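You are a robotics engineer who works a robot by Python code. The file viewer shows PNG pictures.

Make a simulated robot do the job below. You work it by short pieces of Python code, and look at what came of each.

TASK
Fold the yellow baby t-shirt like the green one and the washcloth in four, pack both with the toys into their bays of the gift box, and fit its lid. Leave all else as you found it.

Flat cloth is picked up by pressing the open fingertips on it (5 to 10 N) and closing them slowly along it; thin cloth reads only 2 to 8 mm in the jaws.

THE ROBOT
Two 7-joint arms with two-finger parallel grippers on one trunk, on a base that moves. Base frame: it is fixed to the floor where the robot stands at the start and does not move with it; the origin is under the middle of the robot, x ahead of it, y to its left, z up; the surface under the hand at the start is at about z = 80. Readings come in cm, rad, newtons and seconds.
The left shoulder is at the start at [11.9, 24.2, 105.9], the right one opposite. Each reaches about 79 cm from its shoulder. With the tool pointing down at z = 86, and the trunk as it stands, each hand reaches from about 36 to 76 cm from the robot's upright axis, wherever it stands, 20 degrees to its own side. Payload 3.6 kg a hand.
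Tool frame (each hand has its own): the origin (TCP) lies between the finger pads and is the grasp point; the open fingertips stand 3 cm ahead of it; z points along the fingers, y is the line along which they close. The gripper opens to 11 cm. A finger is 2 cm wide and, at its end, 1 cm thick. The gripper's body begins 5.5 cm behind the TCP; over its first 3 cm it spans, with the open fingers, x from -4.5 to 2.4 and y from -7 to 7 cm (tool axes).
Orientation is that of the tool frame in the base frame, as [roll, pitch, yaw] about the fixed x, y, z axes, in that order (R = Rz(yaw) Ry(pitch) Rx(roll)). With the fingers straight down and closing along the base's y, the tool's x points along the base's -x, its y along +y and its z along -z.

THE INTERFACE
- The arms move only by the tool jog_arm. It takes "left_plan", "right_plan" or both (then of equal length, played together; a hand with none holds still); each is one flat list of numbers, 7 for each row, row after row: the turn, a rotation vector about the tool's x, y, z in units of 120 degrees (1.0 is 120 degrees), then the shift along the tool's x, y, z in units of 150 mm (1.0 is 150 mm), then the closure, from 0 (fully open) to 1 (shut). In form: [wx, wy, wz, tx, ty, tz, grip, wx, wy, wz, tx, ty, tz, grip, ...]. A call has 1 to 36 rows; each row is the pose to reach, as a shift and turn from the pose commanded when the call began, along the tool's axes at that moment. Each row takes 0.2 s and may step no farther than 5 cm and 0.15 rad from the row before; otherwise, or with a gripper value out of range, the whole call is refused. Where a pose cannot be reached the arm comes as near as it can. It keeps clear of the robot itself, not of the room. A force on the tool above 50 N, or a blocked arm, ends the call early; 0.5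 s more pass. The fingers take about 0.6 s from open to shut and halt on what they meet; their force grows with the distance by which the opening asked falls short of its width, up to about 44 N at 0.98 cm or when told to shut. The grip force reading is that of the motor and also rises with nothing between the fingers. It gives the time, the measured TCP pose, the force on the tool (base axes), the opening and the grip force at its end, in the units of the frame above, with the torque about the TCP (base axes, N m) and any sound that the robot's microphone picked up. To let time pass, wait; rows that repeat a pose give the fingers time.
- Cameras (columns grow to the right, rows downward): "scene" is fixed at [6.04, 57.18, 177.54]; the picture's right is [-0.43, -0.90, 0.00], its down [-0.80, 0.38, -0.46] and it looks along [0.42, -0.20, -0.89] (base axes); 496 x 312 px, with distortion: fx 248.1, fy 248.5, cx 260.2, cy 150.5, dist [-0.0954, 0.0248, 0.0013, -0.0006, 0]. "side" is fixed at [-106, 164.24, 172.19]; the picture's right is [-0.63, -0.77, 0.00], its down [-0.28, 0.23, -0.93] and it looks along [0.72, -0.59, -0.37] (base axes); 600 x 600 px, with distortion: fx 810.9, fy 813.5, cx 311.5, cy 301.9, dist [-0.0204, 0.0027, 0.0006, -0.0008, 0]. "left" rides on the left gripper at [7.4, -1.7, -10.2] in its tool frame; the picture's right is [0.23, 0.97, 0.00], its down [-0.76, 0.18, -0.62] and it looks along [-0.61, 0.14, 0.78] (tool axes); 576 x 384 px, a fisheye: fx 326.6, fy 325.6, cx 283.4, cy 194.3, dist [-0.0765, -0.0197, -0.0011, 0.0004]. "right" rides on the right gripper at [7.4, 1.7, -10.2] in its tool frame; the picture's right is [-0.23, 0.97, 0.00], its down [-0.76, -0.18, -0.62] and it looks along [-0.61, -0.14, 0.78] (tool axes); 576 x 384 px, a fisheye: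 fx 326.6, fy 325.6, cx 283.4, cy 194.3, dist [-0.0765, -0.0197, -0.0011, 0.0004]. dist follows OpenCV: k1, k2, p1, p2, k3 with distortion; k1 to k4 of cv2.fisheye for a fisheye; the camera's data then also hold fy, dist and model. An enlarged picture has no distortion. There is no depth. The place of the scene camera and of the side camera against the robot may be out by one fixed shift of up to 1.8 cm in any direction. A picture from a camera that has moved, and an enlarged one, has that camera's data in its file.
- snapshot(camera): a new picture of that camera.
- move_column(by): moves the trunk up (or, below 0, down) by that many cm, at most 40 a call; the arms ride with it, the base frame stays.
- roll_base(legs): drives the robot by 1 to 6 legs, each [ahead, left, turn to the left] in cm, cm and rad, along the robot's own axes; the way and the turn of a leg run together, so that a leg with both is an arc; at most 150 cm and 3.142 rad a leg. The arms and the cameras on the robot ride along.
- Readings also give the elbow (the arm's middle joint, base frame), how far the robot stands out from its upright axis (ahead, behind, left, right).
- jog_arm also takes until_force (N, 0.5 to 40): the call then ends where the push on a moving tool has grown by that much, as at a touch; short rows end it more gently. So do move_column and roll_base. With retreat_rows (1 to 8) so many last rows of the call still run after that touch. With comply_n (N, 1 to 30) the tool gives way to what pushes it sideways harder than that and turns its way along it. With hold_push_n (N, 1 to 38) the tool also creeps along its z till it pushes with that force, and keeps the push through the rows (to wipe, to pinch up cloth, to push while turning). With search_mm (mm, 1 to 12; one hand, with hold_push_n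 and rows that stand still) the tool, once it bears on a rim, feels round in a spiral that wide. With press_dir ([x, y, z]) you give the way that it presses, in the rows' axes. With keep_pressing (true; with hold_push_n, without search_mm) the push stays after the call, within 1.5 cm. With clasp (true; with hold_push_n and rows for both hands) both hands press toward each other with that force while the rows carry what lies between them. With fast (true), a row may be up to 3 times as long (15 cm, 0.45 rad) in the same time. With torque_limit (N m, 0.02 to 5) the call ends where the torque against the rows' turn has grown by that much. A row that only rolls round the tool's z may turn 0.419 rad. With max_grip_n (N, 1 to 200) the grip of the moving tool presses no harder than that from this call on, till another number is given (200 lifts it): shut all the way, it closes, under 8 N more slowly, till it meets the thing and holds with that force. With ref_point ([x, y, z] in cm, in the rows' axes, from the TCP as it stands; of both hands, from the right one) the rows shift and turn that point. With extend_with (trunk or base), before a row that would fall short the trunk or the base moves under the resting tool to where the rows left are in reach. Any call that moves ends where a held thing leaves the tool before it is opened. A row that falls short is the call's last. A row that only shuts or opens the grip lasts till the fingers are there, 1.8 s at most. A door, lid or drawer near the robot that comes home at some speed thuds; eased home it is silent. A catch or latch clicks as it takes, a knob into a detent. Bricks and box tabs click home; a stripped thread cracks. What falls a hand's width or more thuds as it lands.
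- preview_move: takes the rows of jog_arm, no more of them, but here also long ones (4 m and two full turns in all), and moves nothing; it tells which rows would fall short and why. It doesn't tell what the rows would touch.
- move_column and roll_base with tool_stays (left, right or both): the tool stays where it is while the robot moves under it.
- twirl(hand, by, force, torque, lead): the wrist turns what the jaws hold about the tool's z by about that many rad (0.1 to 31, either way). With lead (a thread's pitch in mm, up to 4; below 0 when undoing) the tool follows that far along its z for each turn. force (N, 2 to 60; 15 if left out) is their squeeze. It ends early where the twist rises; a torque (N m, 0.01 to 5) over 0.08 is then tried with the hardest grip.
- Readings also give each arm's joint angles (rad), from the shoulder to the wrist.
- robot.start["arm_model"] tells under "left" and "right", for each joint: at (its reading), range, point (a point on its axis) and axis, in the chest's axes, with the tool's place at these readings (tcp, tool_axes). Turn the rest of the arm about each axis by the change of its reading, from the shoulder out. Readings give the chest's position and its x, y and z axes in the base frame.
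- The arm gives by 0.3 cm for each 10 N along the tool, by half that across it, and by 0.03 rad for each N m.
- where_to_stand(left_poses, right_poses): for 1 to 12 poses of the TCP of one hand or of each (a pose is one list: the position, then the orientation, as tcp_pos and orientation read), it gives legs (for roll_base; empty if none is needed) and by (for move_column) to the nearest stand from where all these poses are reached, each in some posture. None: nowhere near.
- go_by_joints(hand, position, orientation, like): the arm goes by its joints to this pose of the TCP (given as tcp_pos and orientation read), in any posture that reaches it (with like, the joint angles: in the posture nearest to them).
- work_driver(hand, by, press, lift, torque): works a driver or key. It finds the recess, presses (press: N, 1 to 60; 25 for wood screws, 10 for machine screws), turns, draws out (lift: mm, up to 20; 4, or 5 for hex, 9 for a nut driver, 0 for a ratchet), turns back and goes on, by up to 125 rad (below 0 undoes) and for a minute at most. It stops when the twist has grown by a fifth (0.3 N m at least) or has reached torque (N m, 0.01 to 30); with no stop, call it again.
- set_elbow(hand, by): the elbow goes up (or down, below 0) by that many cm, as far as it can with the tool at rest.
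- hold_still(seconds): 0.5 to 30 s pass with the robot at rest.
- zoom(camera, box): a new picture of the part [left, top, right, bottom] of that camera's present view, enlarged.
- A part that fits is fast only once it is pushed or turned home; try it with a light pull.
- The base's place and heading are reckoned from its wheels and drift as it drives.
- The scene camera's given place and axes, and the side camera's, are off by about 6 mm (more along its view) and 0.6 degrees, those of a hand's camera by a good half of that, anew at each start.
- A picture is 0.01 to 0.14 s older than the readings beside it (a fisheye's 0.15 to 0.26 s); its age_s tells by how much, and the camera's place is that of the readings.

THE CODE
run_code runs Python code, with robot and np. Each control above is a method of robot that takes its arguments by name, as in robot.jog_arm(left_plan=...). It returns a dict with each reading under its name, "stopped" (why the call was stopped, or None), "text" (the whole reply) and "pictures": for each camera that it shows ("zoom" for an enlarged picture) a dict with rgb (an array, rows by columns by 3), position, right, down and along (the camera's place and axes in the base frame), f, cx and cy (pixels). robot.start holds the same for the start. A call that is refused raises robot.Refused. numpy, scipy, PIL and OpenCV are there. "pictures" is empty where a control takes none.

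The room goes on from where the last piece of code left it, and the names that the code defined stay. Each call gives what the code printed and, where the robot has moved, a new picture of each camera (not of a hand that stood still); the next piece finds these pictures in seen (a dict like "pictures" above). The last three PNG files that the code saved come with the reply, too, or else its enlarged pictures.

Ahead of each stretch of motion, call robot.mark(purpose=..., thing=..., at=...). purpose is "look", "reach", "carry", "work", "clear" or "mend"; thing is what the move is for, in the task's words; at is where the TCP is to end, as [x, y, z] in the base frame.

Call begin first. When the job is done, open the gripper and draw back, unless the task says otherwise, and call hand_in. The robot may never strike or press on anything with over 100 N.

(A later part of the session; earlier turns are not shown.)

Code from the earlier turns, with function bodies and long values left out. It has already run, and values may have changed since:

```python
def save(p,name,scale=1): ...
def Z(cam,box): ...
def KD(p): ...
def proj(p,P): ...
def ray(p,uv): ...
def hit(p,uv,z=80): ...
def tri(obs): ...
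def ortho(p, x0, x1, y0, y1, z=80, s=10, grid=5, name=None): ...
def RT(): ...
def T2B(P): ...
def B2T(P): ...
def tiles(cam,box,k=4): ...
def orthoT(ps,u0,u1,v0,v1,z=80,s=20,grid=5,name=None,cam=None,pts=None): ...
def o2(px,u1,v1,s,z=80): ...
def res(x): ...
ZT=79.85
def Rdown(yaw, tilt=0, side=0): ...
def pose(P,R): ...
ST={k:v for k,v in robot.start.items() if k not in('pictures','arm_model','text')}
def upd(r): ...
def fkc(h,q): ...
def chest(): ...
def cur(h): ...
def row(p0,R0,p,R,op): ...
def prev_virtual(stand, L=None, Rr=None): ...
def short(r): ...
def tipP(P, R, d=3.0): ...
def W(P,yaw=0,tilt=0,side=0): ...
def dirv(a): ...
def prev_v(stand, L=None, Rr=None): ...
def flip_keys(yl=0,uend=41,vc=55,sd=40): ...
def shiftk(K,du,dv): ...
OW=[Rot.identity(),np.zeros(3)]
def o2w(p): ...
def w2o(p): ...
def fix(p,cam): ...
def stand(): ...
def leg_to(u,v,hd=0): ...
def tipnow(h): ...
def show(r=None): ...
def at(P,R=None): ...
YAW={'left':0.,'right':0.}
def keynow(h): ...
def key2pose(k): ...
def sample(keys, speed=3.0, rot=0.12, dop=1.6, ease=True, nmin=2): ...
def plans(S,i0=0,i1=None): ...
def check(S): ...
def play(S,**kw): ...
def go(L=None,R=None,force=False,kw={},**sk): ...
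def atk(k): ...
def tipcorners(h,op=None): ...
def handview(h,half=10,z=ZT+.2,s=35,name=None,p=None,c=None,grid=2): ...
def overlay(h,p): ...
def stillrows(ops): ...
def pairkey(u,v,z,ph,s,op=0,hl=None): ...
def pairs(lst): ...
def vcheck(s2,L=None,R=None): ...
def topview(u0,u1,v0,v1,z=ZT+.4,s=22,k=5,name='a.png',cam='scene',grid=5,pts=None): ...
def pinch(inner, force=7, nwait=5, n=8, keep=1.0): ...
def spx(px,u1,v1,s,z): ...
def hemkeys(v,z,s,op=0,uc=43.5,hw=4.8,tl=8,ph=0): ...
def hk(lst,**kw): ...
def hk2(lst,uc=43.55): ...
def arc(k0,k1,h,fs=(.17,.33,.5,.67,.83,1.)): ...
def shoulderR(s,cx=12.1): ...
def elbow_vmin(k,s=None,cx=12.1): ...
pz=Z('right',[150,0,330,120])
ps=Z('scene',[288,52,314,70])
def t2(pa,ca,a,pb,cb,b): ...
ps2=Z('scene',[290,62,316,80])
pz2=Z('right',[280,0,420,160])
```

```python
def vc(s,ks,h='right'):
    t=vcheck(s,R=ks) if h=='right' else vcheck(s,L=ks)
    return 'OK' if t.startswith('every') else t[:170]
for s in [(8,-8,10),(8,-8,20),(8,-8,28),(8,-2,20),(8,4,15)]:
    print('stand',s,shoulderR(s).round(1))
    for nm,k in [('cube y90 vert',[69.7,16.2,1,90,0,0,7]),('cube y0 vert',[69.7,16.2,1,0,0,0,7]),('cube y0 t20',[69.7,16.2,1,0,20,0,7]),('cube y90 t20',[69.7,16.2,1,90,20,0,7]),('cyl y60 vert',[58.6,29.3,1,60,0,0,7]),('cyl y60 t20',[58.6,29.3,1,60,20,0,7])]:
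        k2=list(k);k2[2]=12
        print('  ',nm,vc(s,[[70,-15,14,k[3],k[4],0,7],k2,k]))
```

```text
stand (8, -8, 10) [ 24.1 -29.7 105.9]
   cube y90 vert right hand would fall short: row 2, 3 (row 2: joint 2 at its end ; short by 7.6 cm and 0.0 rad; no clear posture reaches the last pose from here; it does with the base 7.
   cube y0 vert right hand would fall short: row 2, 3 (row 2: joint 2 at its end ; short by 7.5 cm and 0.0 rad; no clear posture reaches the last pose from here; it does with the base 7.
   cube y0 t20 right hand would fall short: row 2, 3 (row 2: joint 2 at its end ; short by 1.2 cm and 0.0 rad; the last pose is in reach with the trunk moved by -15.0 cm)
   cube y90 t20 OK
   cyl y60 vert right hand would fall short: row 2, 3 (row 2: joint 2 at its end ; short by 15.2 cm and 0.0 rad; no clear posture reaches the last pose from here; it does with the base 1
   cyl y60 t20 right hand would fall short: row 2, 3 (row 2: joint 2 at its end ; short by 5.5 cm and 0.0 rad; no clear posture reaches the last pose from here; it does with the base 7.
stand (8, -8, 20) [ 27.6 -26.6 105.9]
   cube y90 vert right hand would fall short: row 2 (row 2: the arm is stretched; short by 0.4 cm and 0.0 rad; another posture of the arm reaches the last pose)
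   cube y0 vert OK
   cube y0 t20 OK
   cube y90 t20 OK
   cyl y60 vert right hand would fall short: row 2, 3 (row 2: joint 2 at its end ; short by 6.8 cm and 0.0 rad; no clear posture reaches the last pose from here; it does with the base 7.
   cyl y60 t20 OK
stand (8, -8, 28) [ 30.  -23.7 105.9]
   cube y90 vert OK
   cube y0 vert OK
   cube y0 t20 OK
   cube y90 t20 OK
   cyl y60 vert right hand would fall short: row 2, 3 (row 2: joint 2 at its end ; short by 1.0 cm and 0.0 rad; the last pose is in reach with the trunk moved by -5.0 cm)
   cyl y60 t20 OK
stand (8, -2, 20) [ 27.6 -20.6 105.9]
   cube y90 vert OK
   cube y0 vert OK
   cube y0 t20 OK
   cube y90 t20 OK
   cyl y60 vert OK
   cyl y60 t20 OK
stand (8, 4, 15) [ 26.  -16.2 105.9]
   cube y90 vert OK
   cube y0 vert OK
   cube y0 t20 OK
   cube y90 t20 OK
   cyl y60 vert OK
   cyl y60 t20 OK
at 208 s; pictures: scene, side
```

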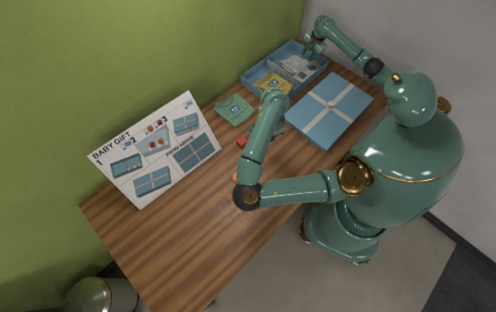

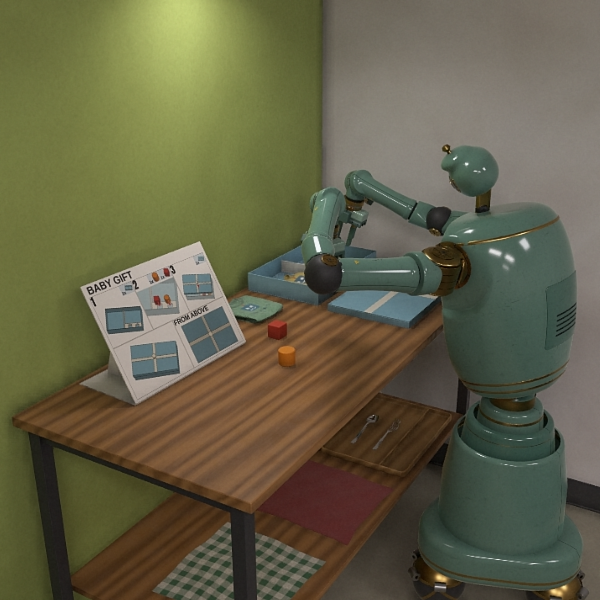

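```python
s=(8,-2,20)
print('now',vc(s,[list(keynow('right'))]))
print('stroke',vc(s,[[85,-42.5,6.5,90,0,20,0.3],[87,-43,2.6,90,0,22,0],[87,-43,1.2,90,0,22,0],[90,-42.7,1.2,90,0,22,0]]))
print('cube',vc(s,[[75,-15,14,45,0,8,5],[69.7,16.2,10,0,0,0,7],[69.7,16.2,2,0,0,0,7],[69.7,14,10,0,0,0,4],[76.4,-35,9,0,0,0,4],[76.4,-35,2.3,0,0,0,4],[76.4,-35,10,0,0,0,5]]))
print('cyl',vc(s,[[75,-15,14,0,0,0,5],[58.6,29.3,10,30,0,0,7],[58.6,29.3,2,30,0,0,7],[58.6,27,10,30,0,0,4],[76.4,-43.5,9,0,0,0,4],[76.4,-43.5,2.3,0,0,0,4],[76.4,-43.5,10,0,0,0,5]]))
for y in (0,30,60,90,-30):
  print('lid',y,vc(s,[[76.4,-43.5,10,0,0,0,5],[53.4,-28.3,12,y,0,0,6],[53.4,-28.3,2.6,y,0,0,6],[53.4,-28.3,12,y,0,0,2],[83.9,-29.6,11,y,0,0,2],[83.9,-29.6,6,y,0,0,2]]))
for k in [[53.4,-28.3,2.6,0,0,0,6],[76.4,-43.5,9,0,0,0,4],[79,-39,11,90,0,16,0],[87,-43,1.2,90,0,22,0]]: print(elbow_vmin(k,s))
print(leg_to(*s))
```

```text
now OK
stroke OK
cube OK
cyl OK
lid 0 OK
lid 30 OK
lid 60 OK
lid 90 OK
lid -30 OK
-51.2
-45.2
-46.9
-43.3
[-0.4448391135463838, 7.9158992367387535, 0.5312216701876893]
at 208 s; pictures: scene, side
```

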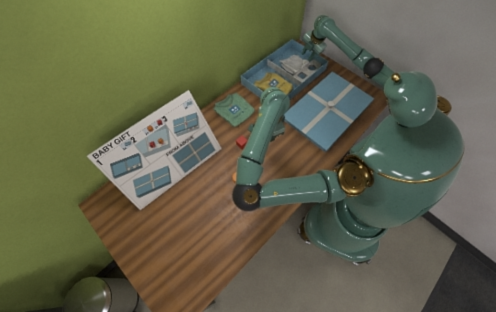

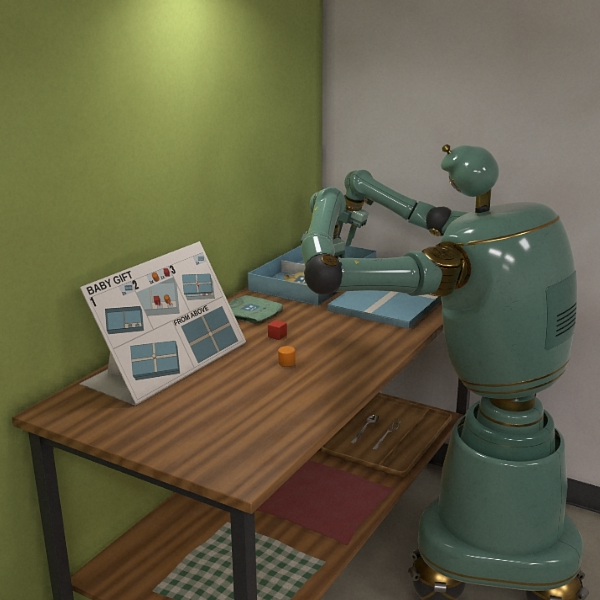

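```python
robot.mark(purpose='reach',thing='washcloth',at=atk(keynow('right')))
r=upd(robot.roll_base(legs=[leg_to(8,-2,20)],tool_stays='right'));show(r)
YAW['left']=YAW['left']+0
print(keynow('right'),keynow('left'))
handview('right',half=13,z=ZT+1.95,s=32,name='b.png',c=[83,-39.5])
pz2=Z('right',[270,0,430,170]);save(pz2,'a.png',1.6)
```

```text
left tip [38.79 41.6  96.99] F [ 0.09 -0.04  0.6 ] open 3.95 gf 0.0 q [ 2.1   1.21 -1.38  2.17  2.64 -2.27  0.08] elb [ 13.46  55.67 109.82]
right tip [ 79.26 -38.39  90.79] F [ 0.02 -0.22  0.2 ] open 3.56 gf 0.1 q [ 1.08  1.2  -0.28  1.43  1.92 -2.24 -0.49] elb [ 47.7  -44.01  99.5 ]
t 212.6 stand [ 8.02 -1.64 20.33] chest [ 17.62   1.41 106.49] [-17.8, 58.5]
[ 79.26 -38.39  10.94  90.44   0.06  15.79   3.5 ] [ 38.79  41.6   17.14 -78.94  -0.    -5.02   4.  ]
at 213 s; pictures: scene, right, left, side, b.png, a.png
```

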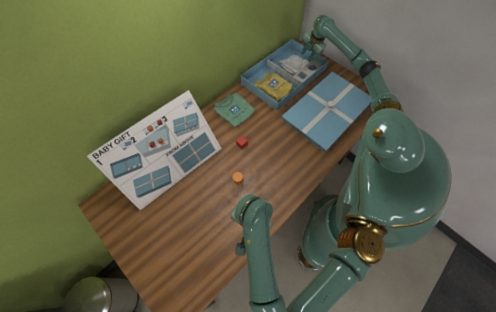

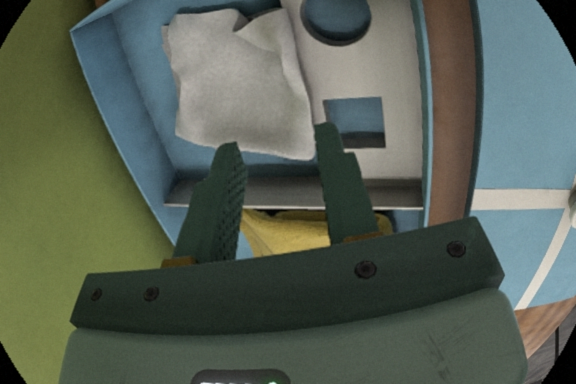

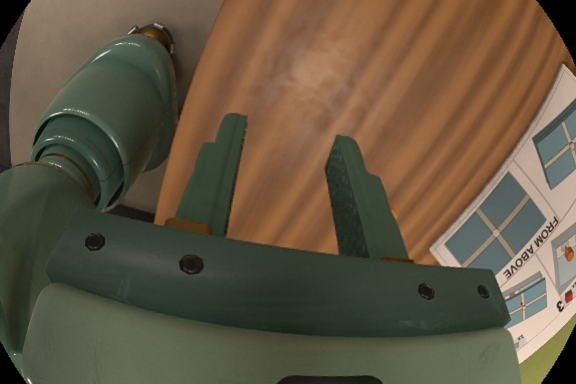

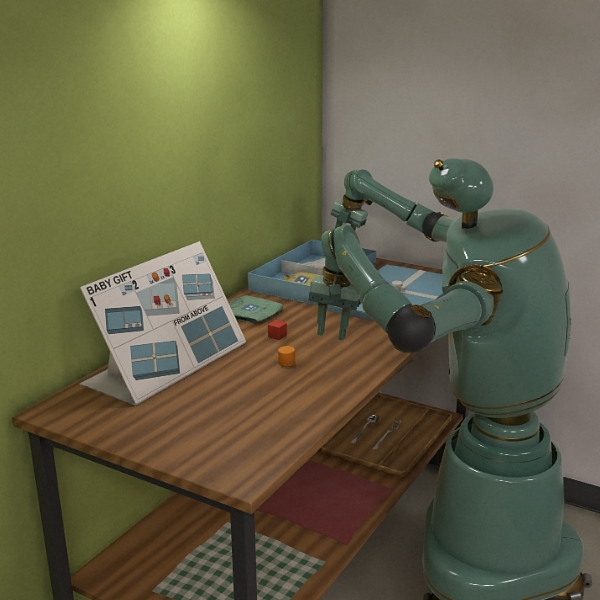

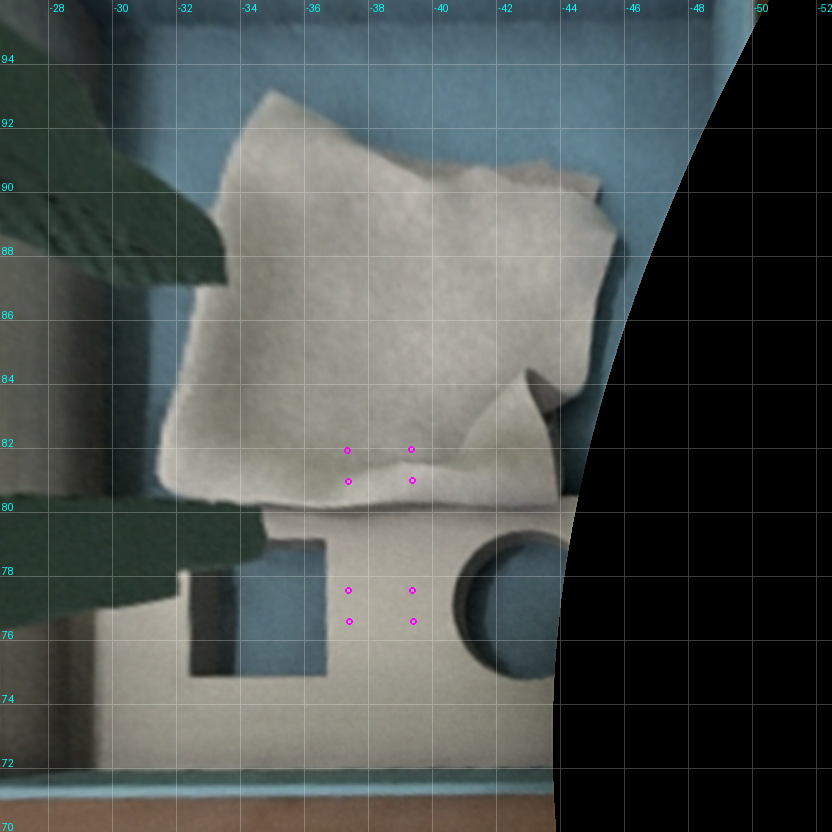

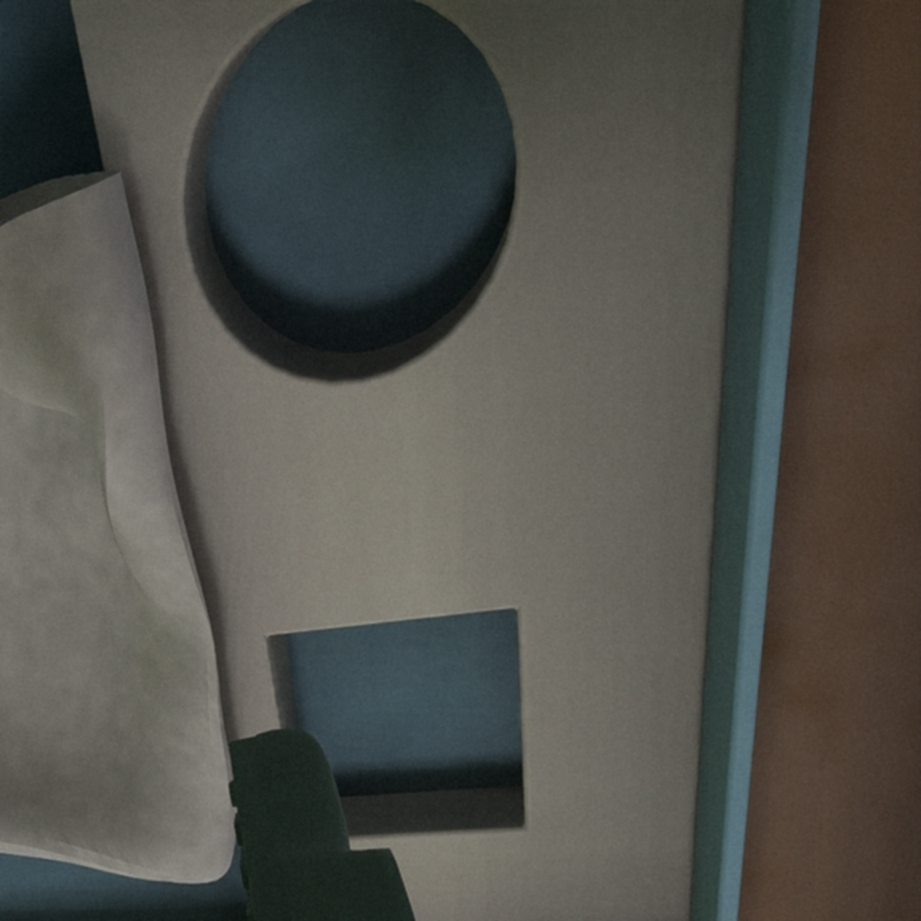

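```python
OW[1]=OW[1]-T2B([0.7,0.6,0]);YAW['left']=-79.
print(keynow('right'),stand())
ks=[[84.0,-41.8,7.0,90,0,18,1.0],[86.7,-43.1,3.6,90,0,20,0.2],[86.9,-43.2,2.1,90,0,20,0]]
robot.mark(purpose='reach',thing='washcloth',at=atk(ks[-1]))
go(R=ks,speed=1.8,dop=1.2)
handview('right',half=9,z=ZT+1.3,s=40,name='b.png',c=[86,-42])
save(Z('scene',[282,50,314,72]),'c.png',1.8)
```

```text
[ 78.56 -38.99  10.94  90.44   0.06  15.79   3.5 ] [ 7.32 -2.24 20.33]
rows 9 | every row is in reach
right joints allow a turn about the tool's z of : [4.189, -1.92]
left tip [38.1  40.96 97.02] F [0.13 0.06 0.5 ] open 3.95 gf 0.0 q [ 2.1   1.21 -1.38  2.17  2.64 -2.27  0.08] elb [ 12.89  55.05 109.79]
right tip [ 86.87 -43.25  81.97] F [-0.11 -0.28  0.4 ] open 0.0 gf 33.6 q [ 1.21  0.95 -0.28  0.87  1.39 -1.8  -1.08] elb [ 51.27 -38.95  97.02]
t 214.8 stand [ 7.32 -2.24 20.33] chest [ 16.92   0.78 106.49] [-17.8, 58.5]
at 215 s; pictures: scene, right, side, b.png, c.png
```

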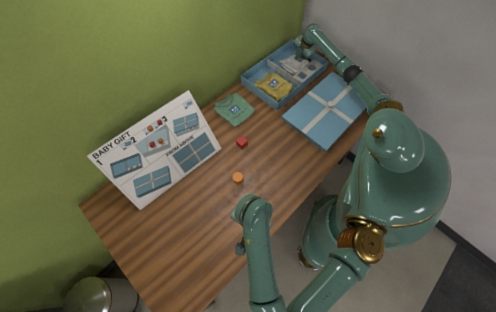

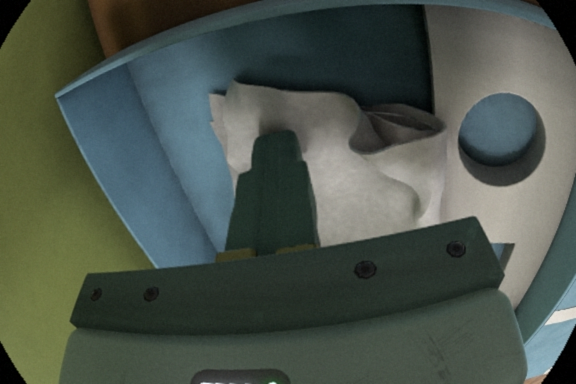

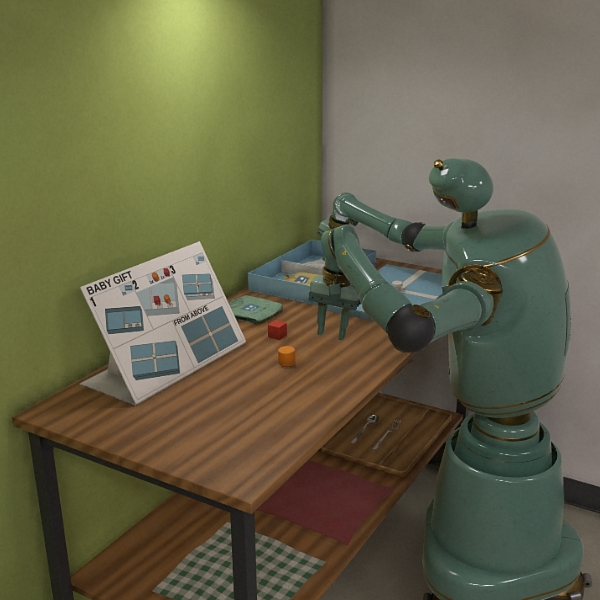

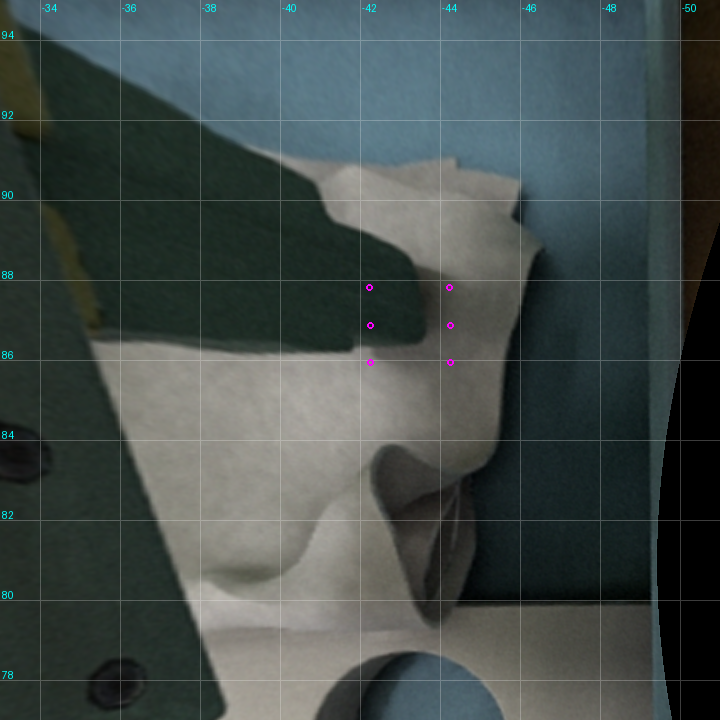

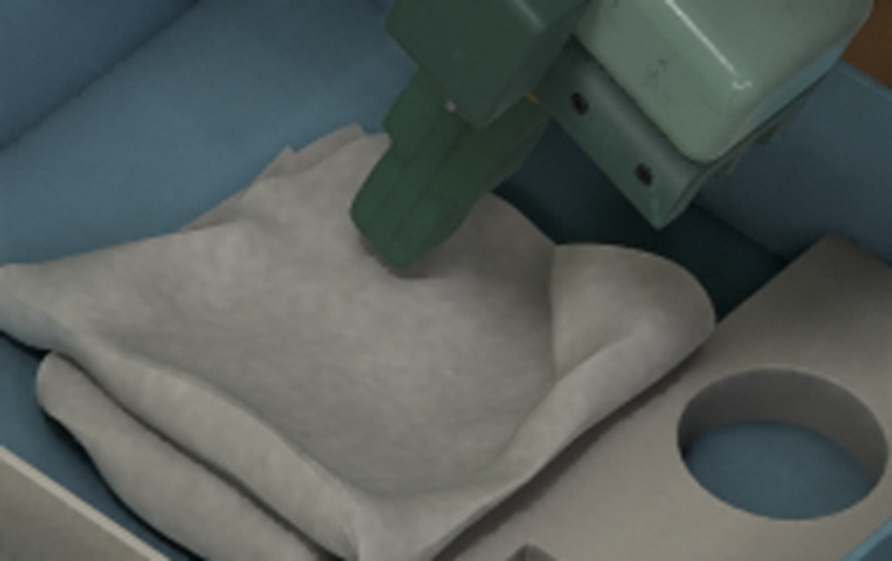

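```python
p0,R0=cur('right');rows=[]
d=OW[0].inv().apply(T2B([2.8,0.2,0]))
for f in [0,0,0]+list(np.linspace(0,1,8)[1:]): rows+=row(p0,R0,p0+d*f,R0,0)
k=keynow('right');k[:3]+=[2.8,0.2,-0.7]
robot.mark(purpose='work',thing='washcloth',at=atk(k))
r=upd(robot.jog_arm(right_plan=[float(a) for a in rows],hold_push_n=2,press_dir=[float(a) for a in R0.inv().apply([0,0,-1])]));show(r)
handview('right',half=9,z=ZT+1.3,s=40,name='b.png',c=[87,-42])
save(Z('scene',[280,49,314,72]),'c.png',1.8)
```

```text
right joints allow a turn about the tool's z of : [4.363, -1.745]
left tip [38.11 40.95 97.02] F [ 0.3  -0.33  0.6 ] open 3.95 gf 0.2 q [ 2.1   1.21 -1.38  2.17  2.64 -2.27  0.08] elb [ 12.93  55.13 109.8 ]
right tip [ 89.7  -43.11  81.4 ] F [ 0.36 -0.46  0.7 ] open 0.0 gf 34.6 q [ 1.44  0.84 -0.36  0.53  1.22 -1.66 -1.28] elb [ 54.38 -35.29  99.88]
t 217.3 stand [ 7.32 -2.24 20.33] chest [ 16.93   0.78 106.49] [-17.8, 58.5]
at 217 s; pictures: scene, right, side, b.png, c.png
```

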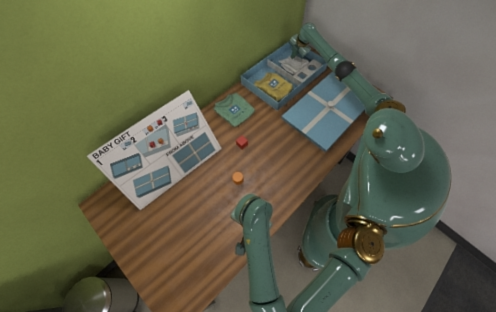

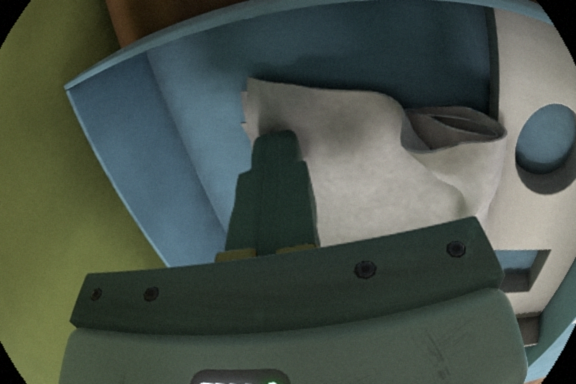

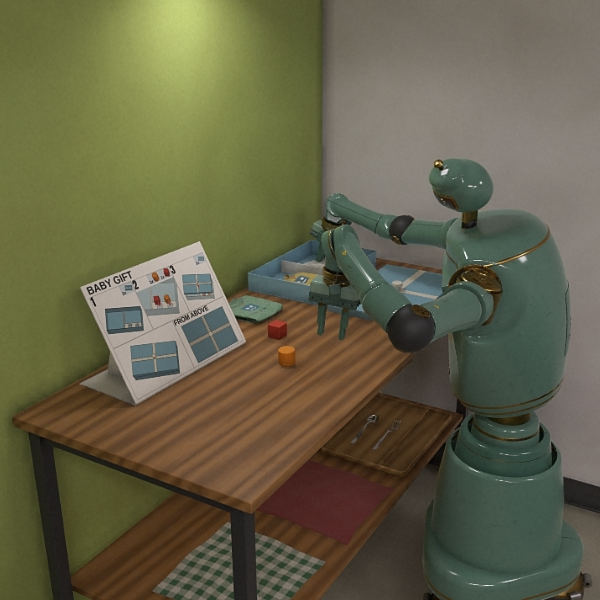

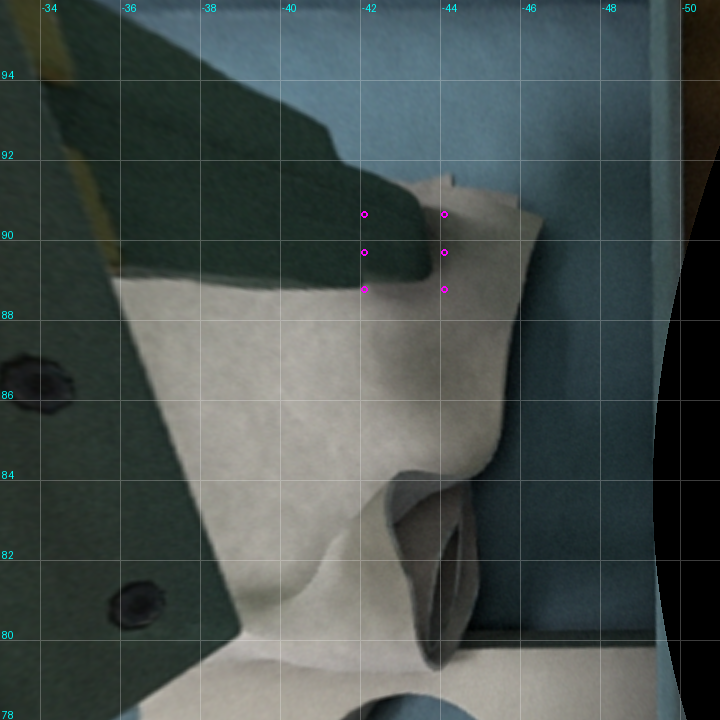

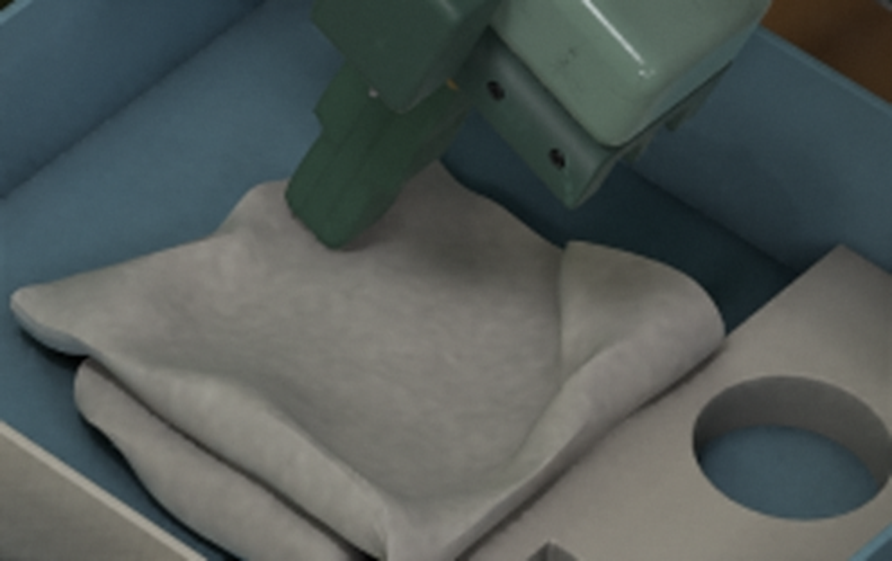

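```python
k0=keynow('right');k1=k0+[1.6,0,0,0,0,6,0]
print(check(sample({'right':[list(k1-[0,0,0.4,0,0,0,0])]})))
p0,R0=cur('right');rows=[]
for f in [0]*6+list(np.linspace(0,1,7)[1:]):
    p,R=key2pose(k0+(k1-k0)*f);rows+=row(p0,R0,p,R,0)
robot.mark(purpose='work',thing='washcloth',at=atk(k1))
r=upd(robot.jog_arm(right_plan=[float(a) for a in rows],hold_push_n=3,press_dir=[float(a) for a in R0.inv().apply([0,0,-1])]));show(r)
handview('right',half=9,z=ZT+1.3,s=40,name='b.png',c=[87,-42])
save(Z('scene',[280,49,314,72]),'c.png',1.8)
```

```text
rows 3 | every row is in reach
True
right joints allow a turn about the tool's z of : [4.363, -1.571]
left tip [38.08 40.98 97.01] F [0.  0.  0.3] open 3.95 gf 0.0 q [ 2.1   1.21 -1.38  2.17  2.64 -2.27  0.08] elb [ 12.93  55.13 109.8 ]
right tip [ 91.28 -43.01  81.29] F [-0.5   0.08  2.3 ] open 0.0 gf 33.5 q [ 1.36  0.87 -0.34  0.62  1.22 -1.53 -1.31] elb [ 53.61 -36.17  98.5 ]
t 220.1 stand [ 7.32 -2.24 20.33] chest [ 16.91   0.8  106.49] [-17.8, 58.5]
at 220 s; pictures: scene, right, side, b.png, c.png
```

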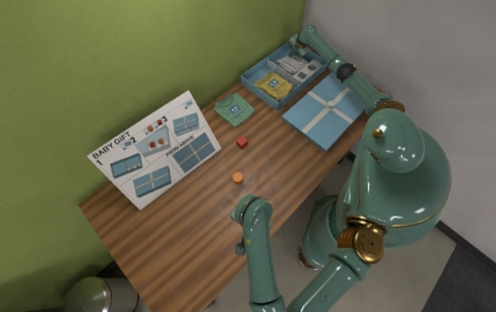

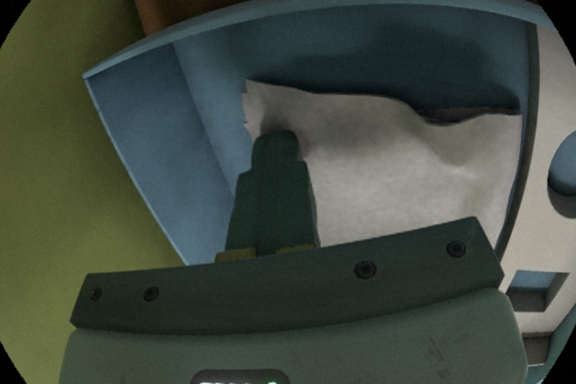

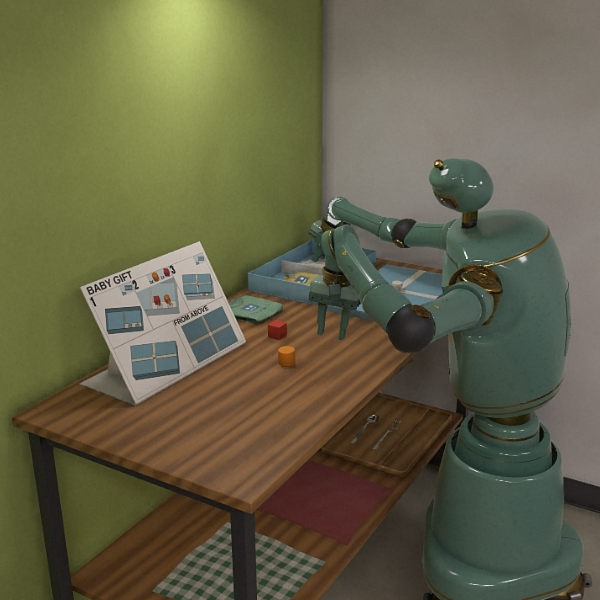

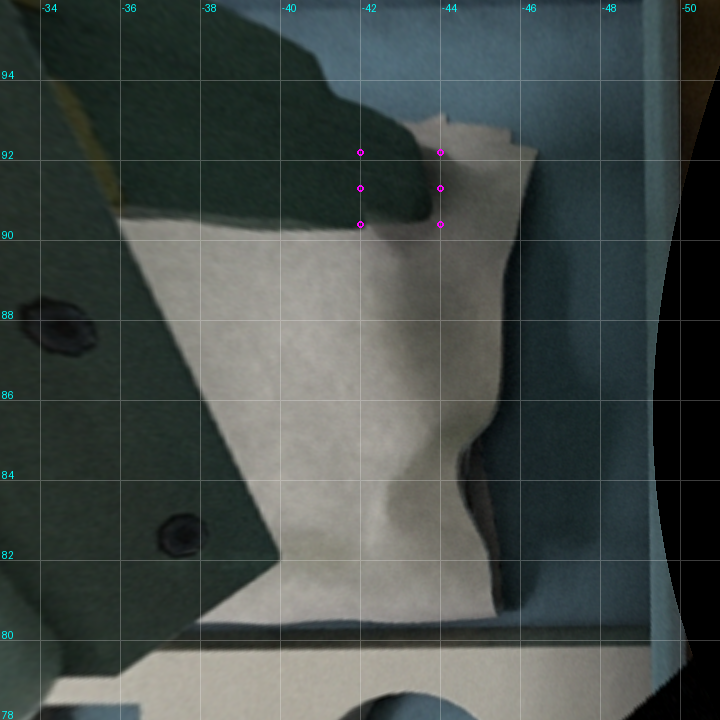

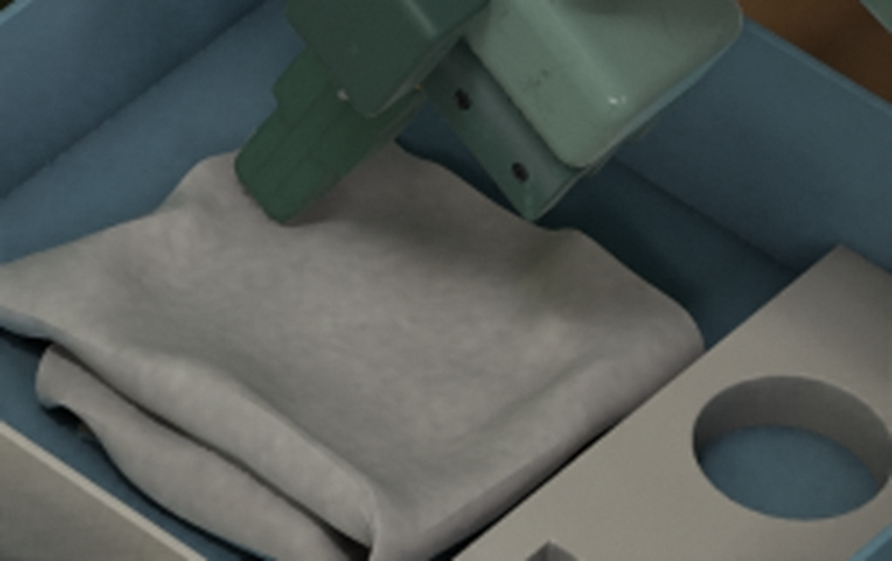

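```python
topview(52,76,10,36,z=ZT+3.85,s=36,k=6,name='a.png',grid=2)
save(Z('side',[255,310,315,375]),'b.png',1.3)
save(Z('side',[80,235,250,405]),'c.png',1.7)
```

```text
at 220 s; pictures: a.png, b.png, c.png
```

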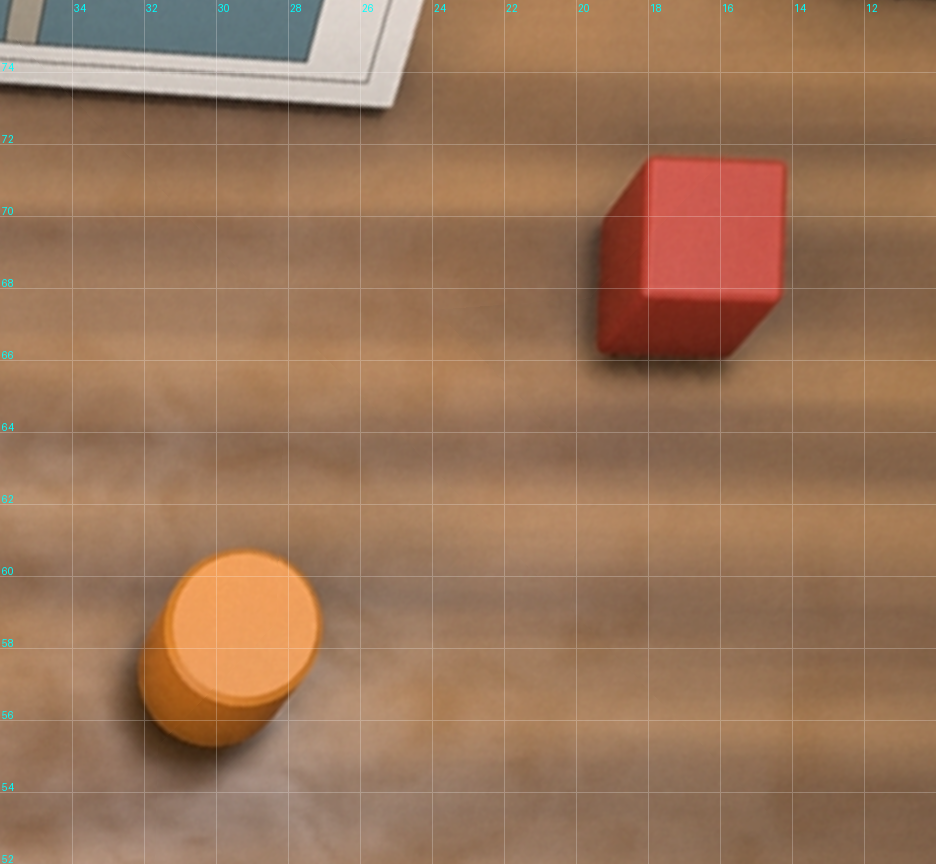

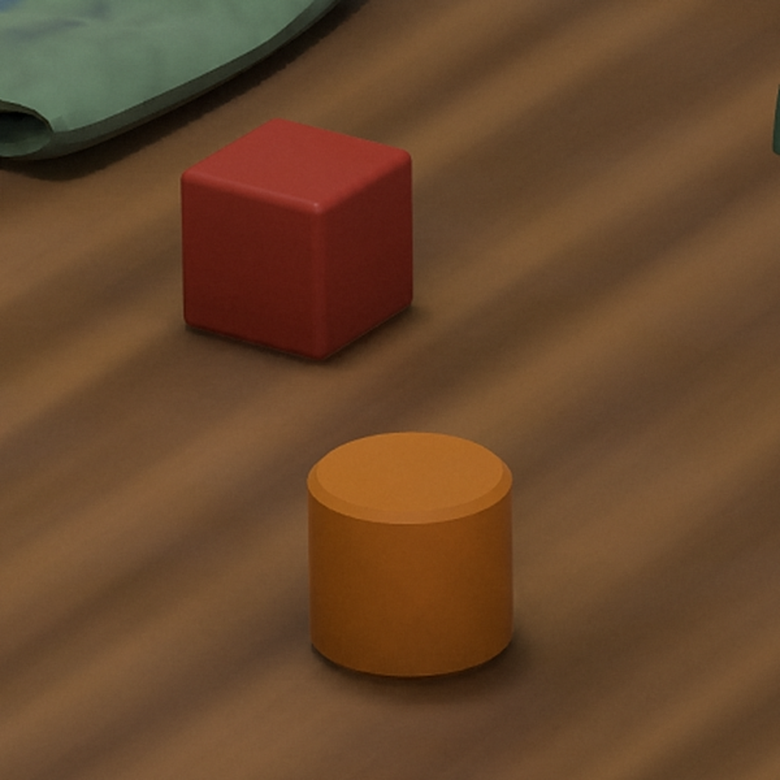

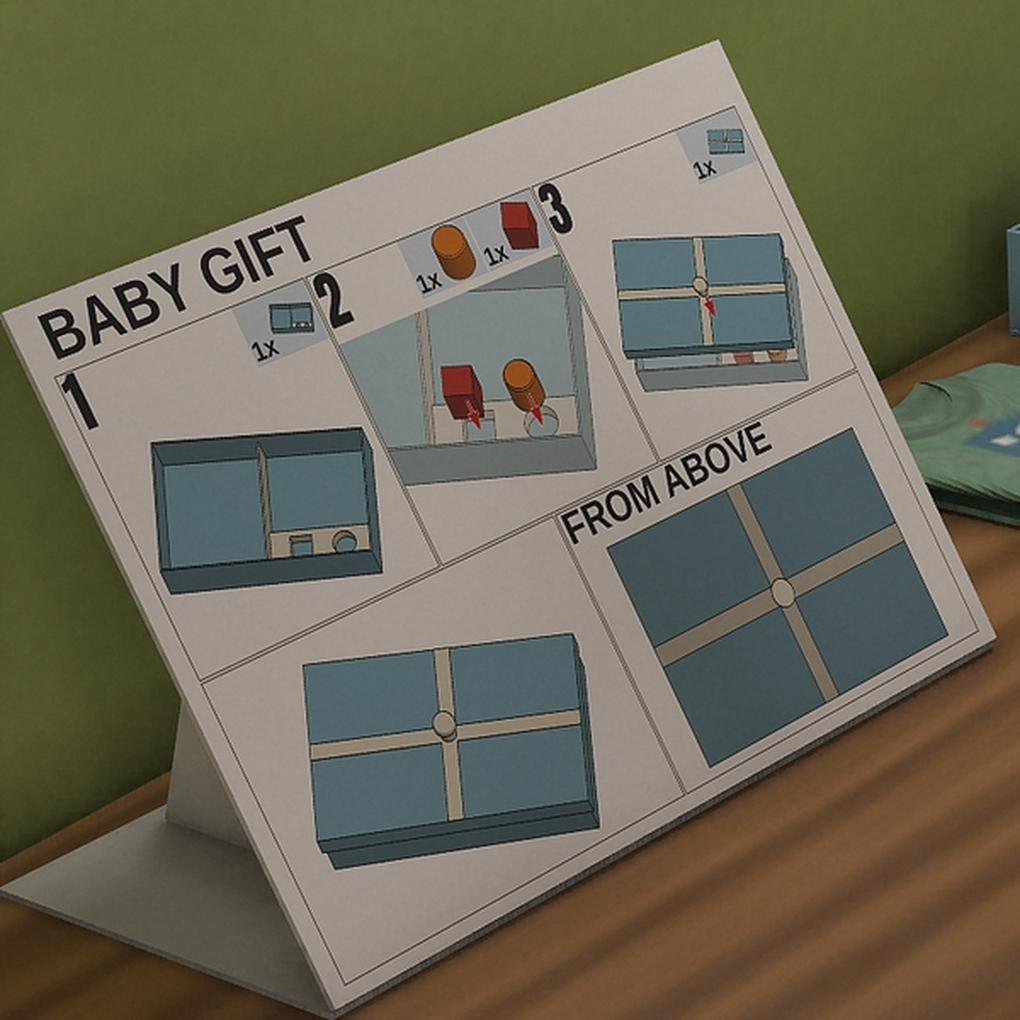

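```python
ks=[[90.6,-42.8,4.5,90,0,25,0],[86,-38,11,78,0,18,0.5],[76,-14,13.5,35,0,6,4],[70.2,12.5,10.5,0,0,0,6.3],[69.7,16.15,6.2,-2.2,0,0,6.5]]
robot.mark(purpose='reach',thing='red cube toy',at=atk(ks[-1]))
go(R=ks,speed=3.6,rot=0.12)
handview('right',half=7,z=ZT+3.85,s=50,name='b.png',grid=1)
topview(69,98,-52,-7,z=ZT+1.5,s=22,k=6,name='a.png',grid=2)
```

```text
rows 22 | every row is in reach
right joints allow a turn about the tool's z of : [1.222, -5.061]
left tip [38.11 41.   97.  ] F [0.48 0.14 0.6 ] open 3.95 gf 0.1 q [ 2.1   1.21 -1.38  2.17  2.64 -2.27  0.08] elb [ 12.88  55.04 109.9 ]
right tip [69.94 16.28 86.11] F [ 0.12 -0.26  0.4 ] open 6.5 gf 0.0 q [ 1.83  0.04 -1.42  0.86  2.15 -2.05  1.89] elb [ 55.86  -9.03 105.7 ]
t 224.8 stand [ 7.32 -2.24 20.22] chest [ 16.91   0.83 106.54] [-17.8, 58.5]
at 225 s; pictures: scene, right, side, b.png, a.png
```

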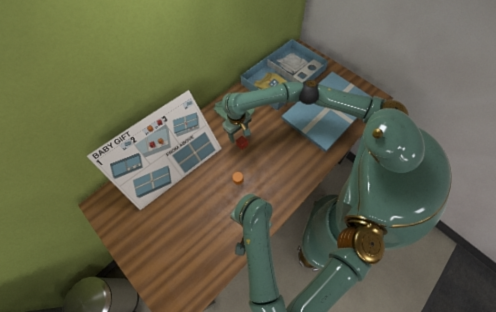

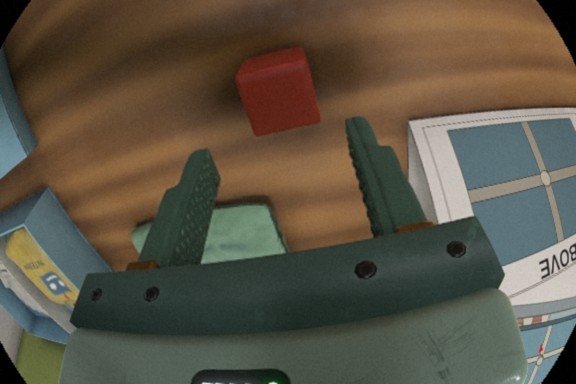

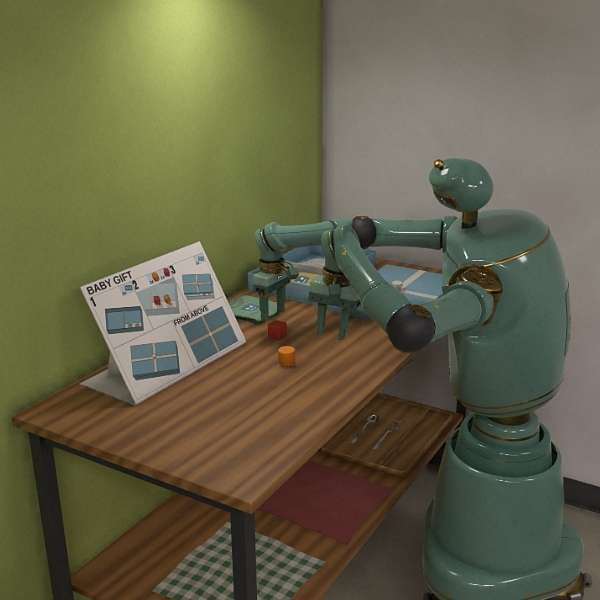

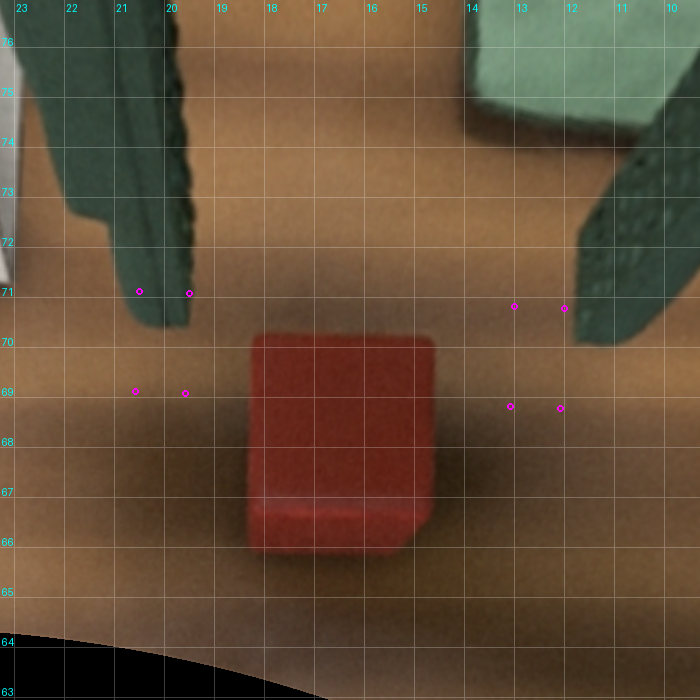

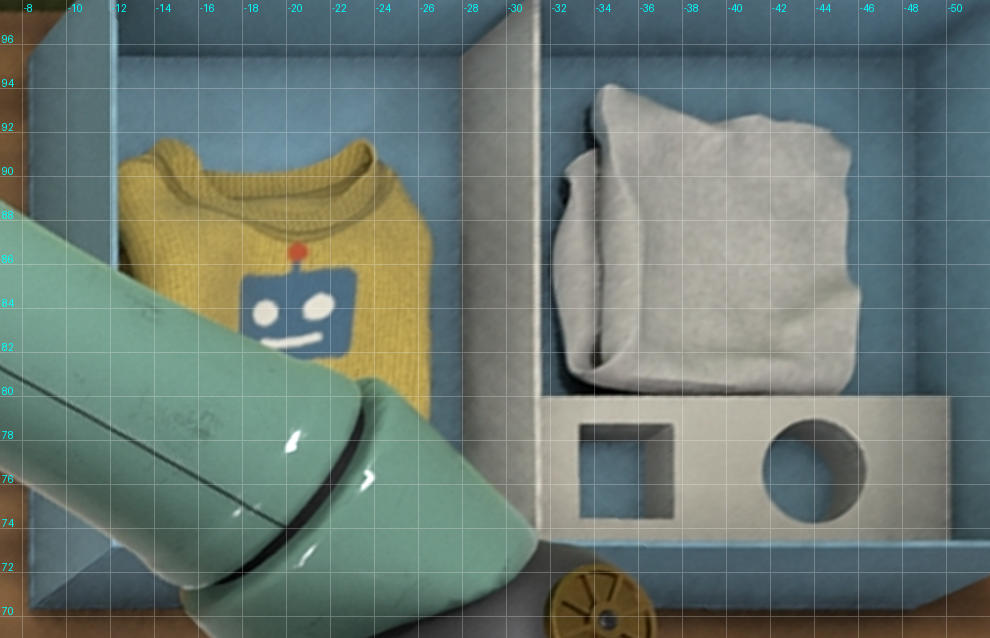

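```python
k=[68.55,16.45,2.3,-1.7,0,0,5.6]
robot.mark(purpose='reach',thing='red cube toy',at=atk(k))
go(R=[[68.7,16.4,4.6,-1.8,0,0,6.2],k],speed=1.3)
handview('right',half=5,z=ZT+3.85,s=70,name='b.png',grid=1)
print(keynow('right'))
```

```text
rows 5 | every row is in reach
right joints allow a turn about the tool's z of : [1.222, -5.061]
left tip [38.11 40.98 97.01] F [ 0.5  -0.08  0.7 ] open 3.95 gf 0.0 q [ 2.1   1.21 -1.38  2.17  2.64 -2.27  0.08] elb [ 12.79  55.07 109.89]
right tip [68.57 16.47 82.15] F [-0.24 -0.34  0.  ] open 5.68 gf 0.1 q [ 1.75  0.07 -1.44  0.95  2.07 -1.97  1.9 ] elb [ 56.03  -9.74 103.39]
t 226.9 stand [ 7.32 -2.24 20.33] chest [ 16.91   0.81 106.54] [-17.8, 58.5]
[68.57 16.47  2.3  -1.81 -0.   -0.21  5.6 ]
at 227 s; pictures: scene, right, side, b.png
```

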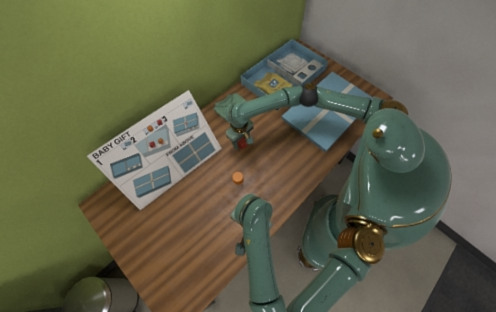

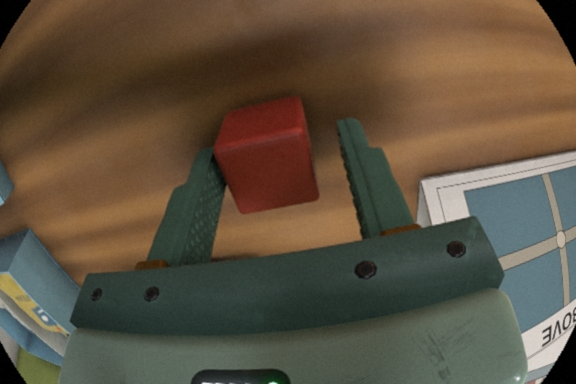

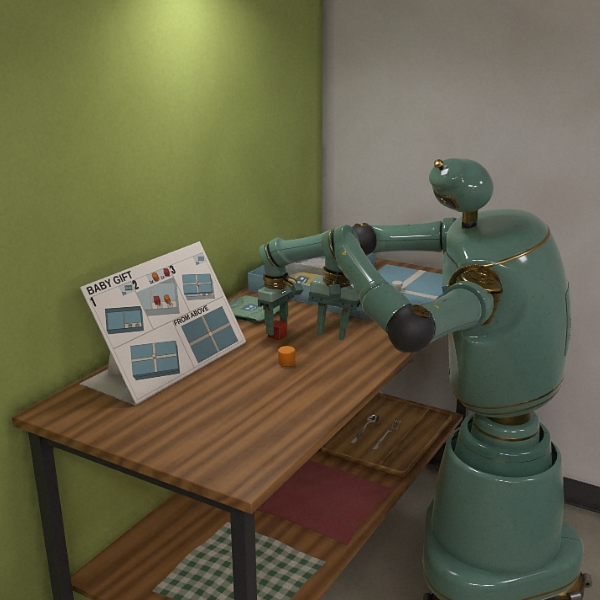

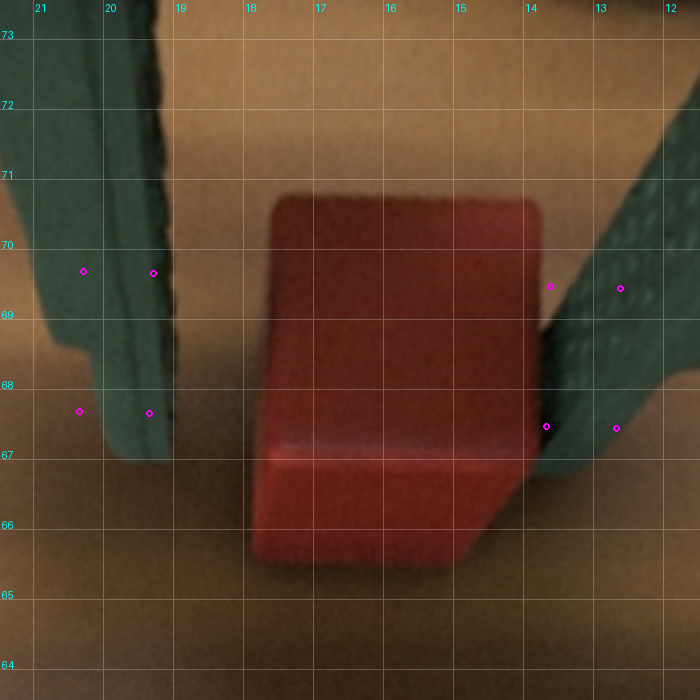

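```python
def refresh():
    r=robot.snapshot(camera='right');upd(r);return r['pictures']['right']
p=refresh();print(keynow('right'),p.get('age_s'))
pz=Z('right',[190,70,400,240])
orthoT(pz,63.5,73.5,11,21.5,z=ZT+3.85,s=70,grid=1,cam='right',name='b.png',pts=tipcorners('right'))
```

```text
[68.57 16.47  2.3  -1.81 -0.   -0.21  5.6 ] 0.212
at 227 s; pictures: b.png
```

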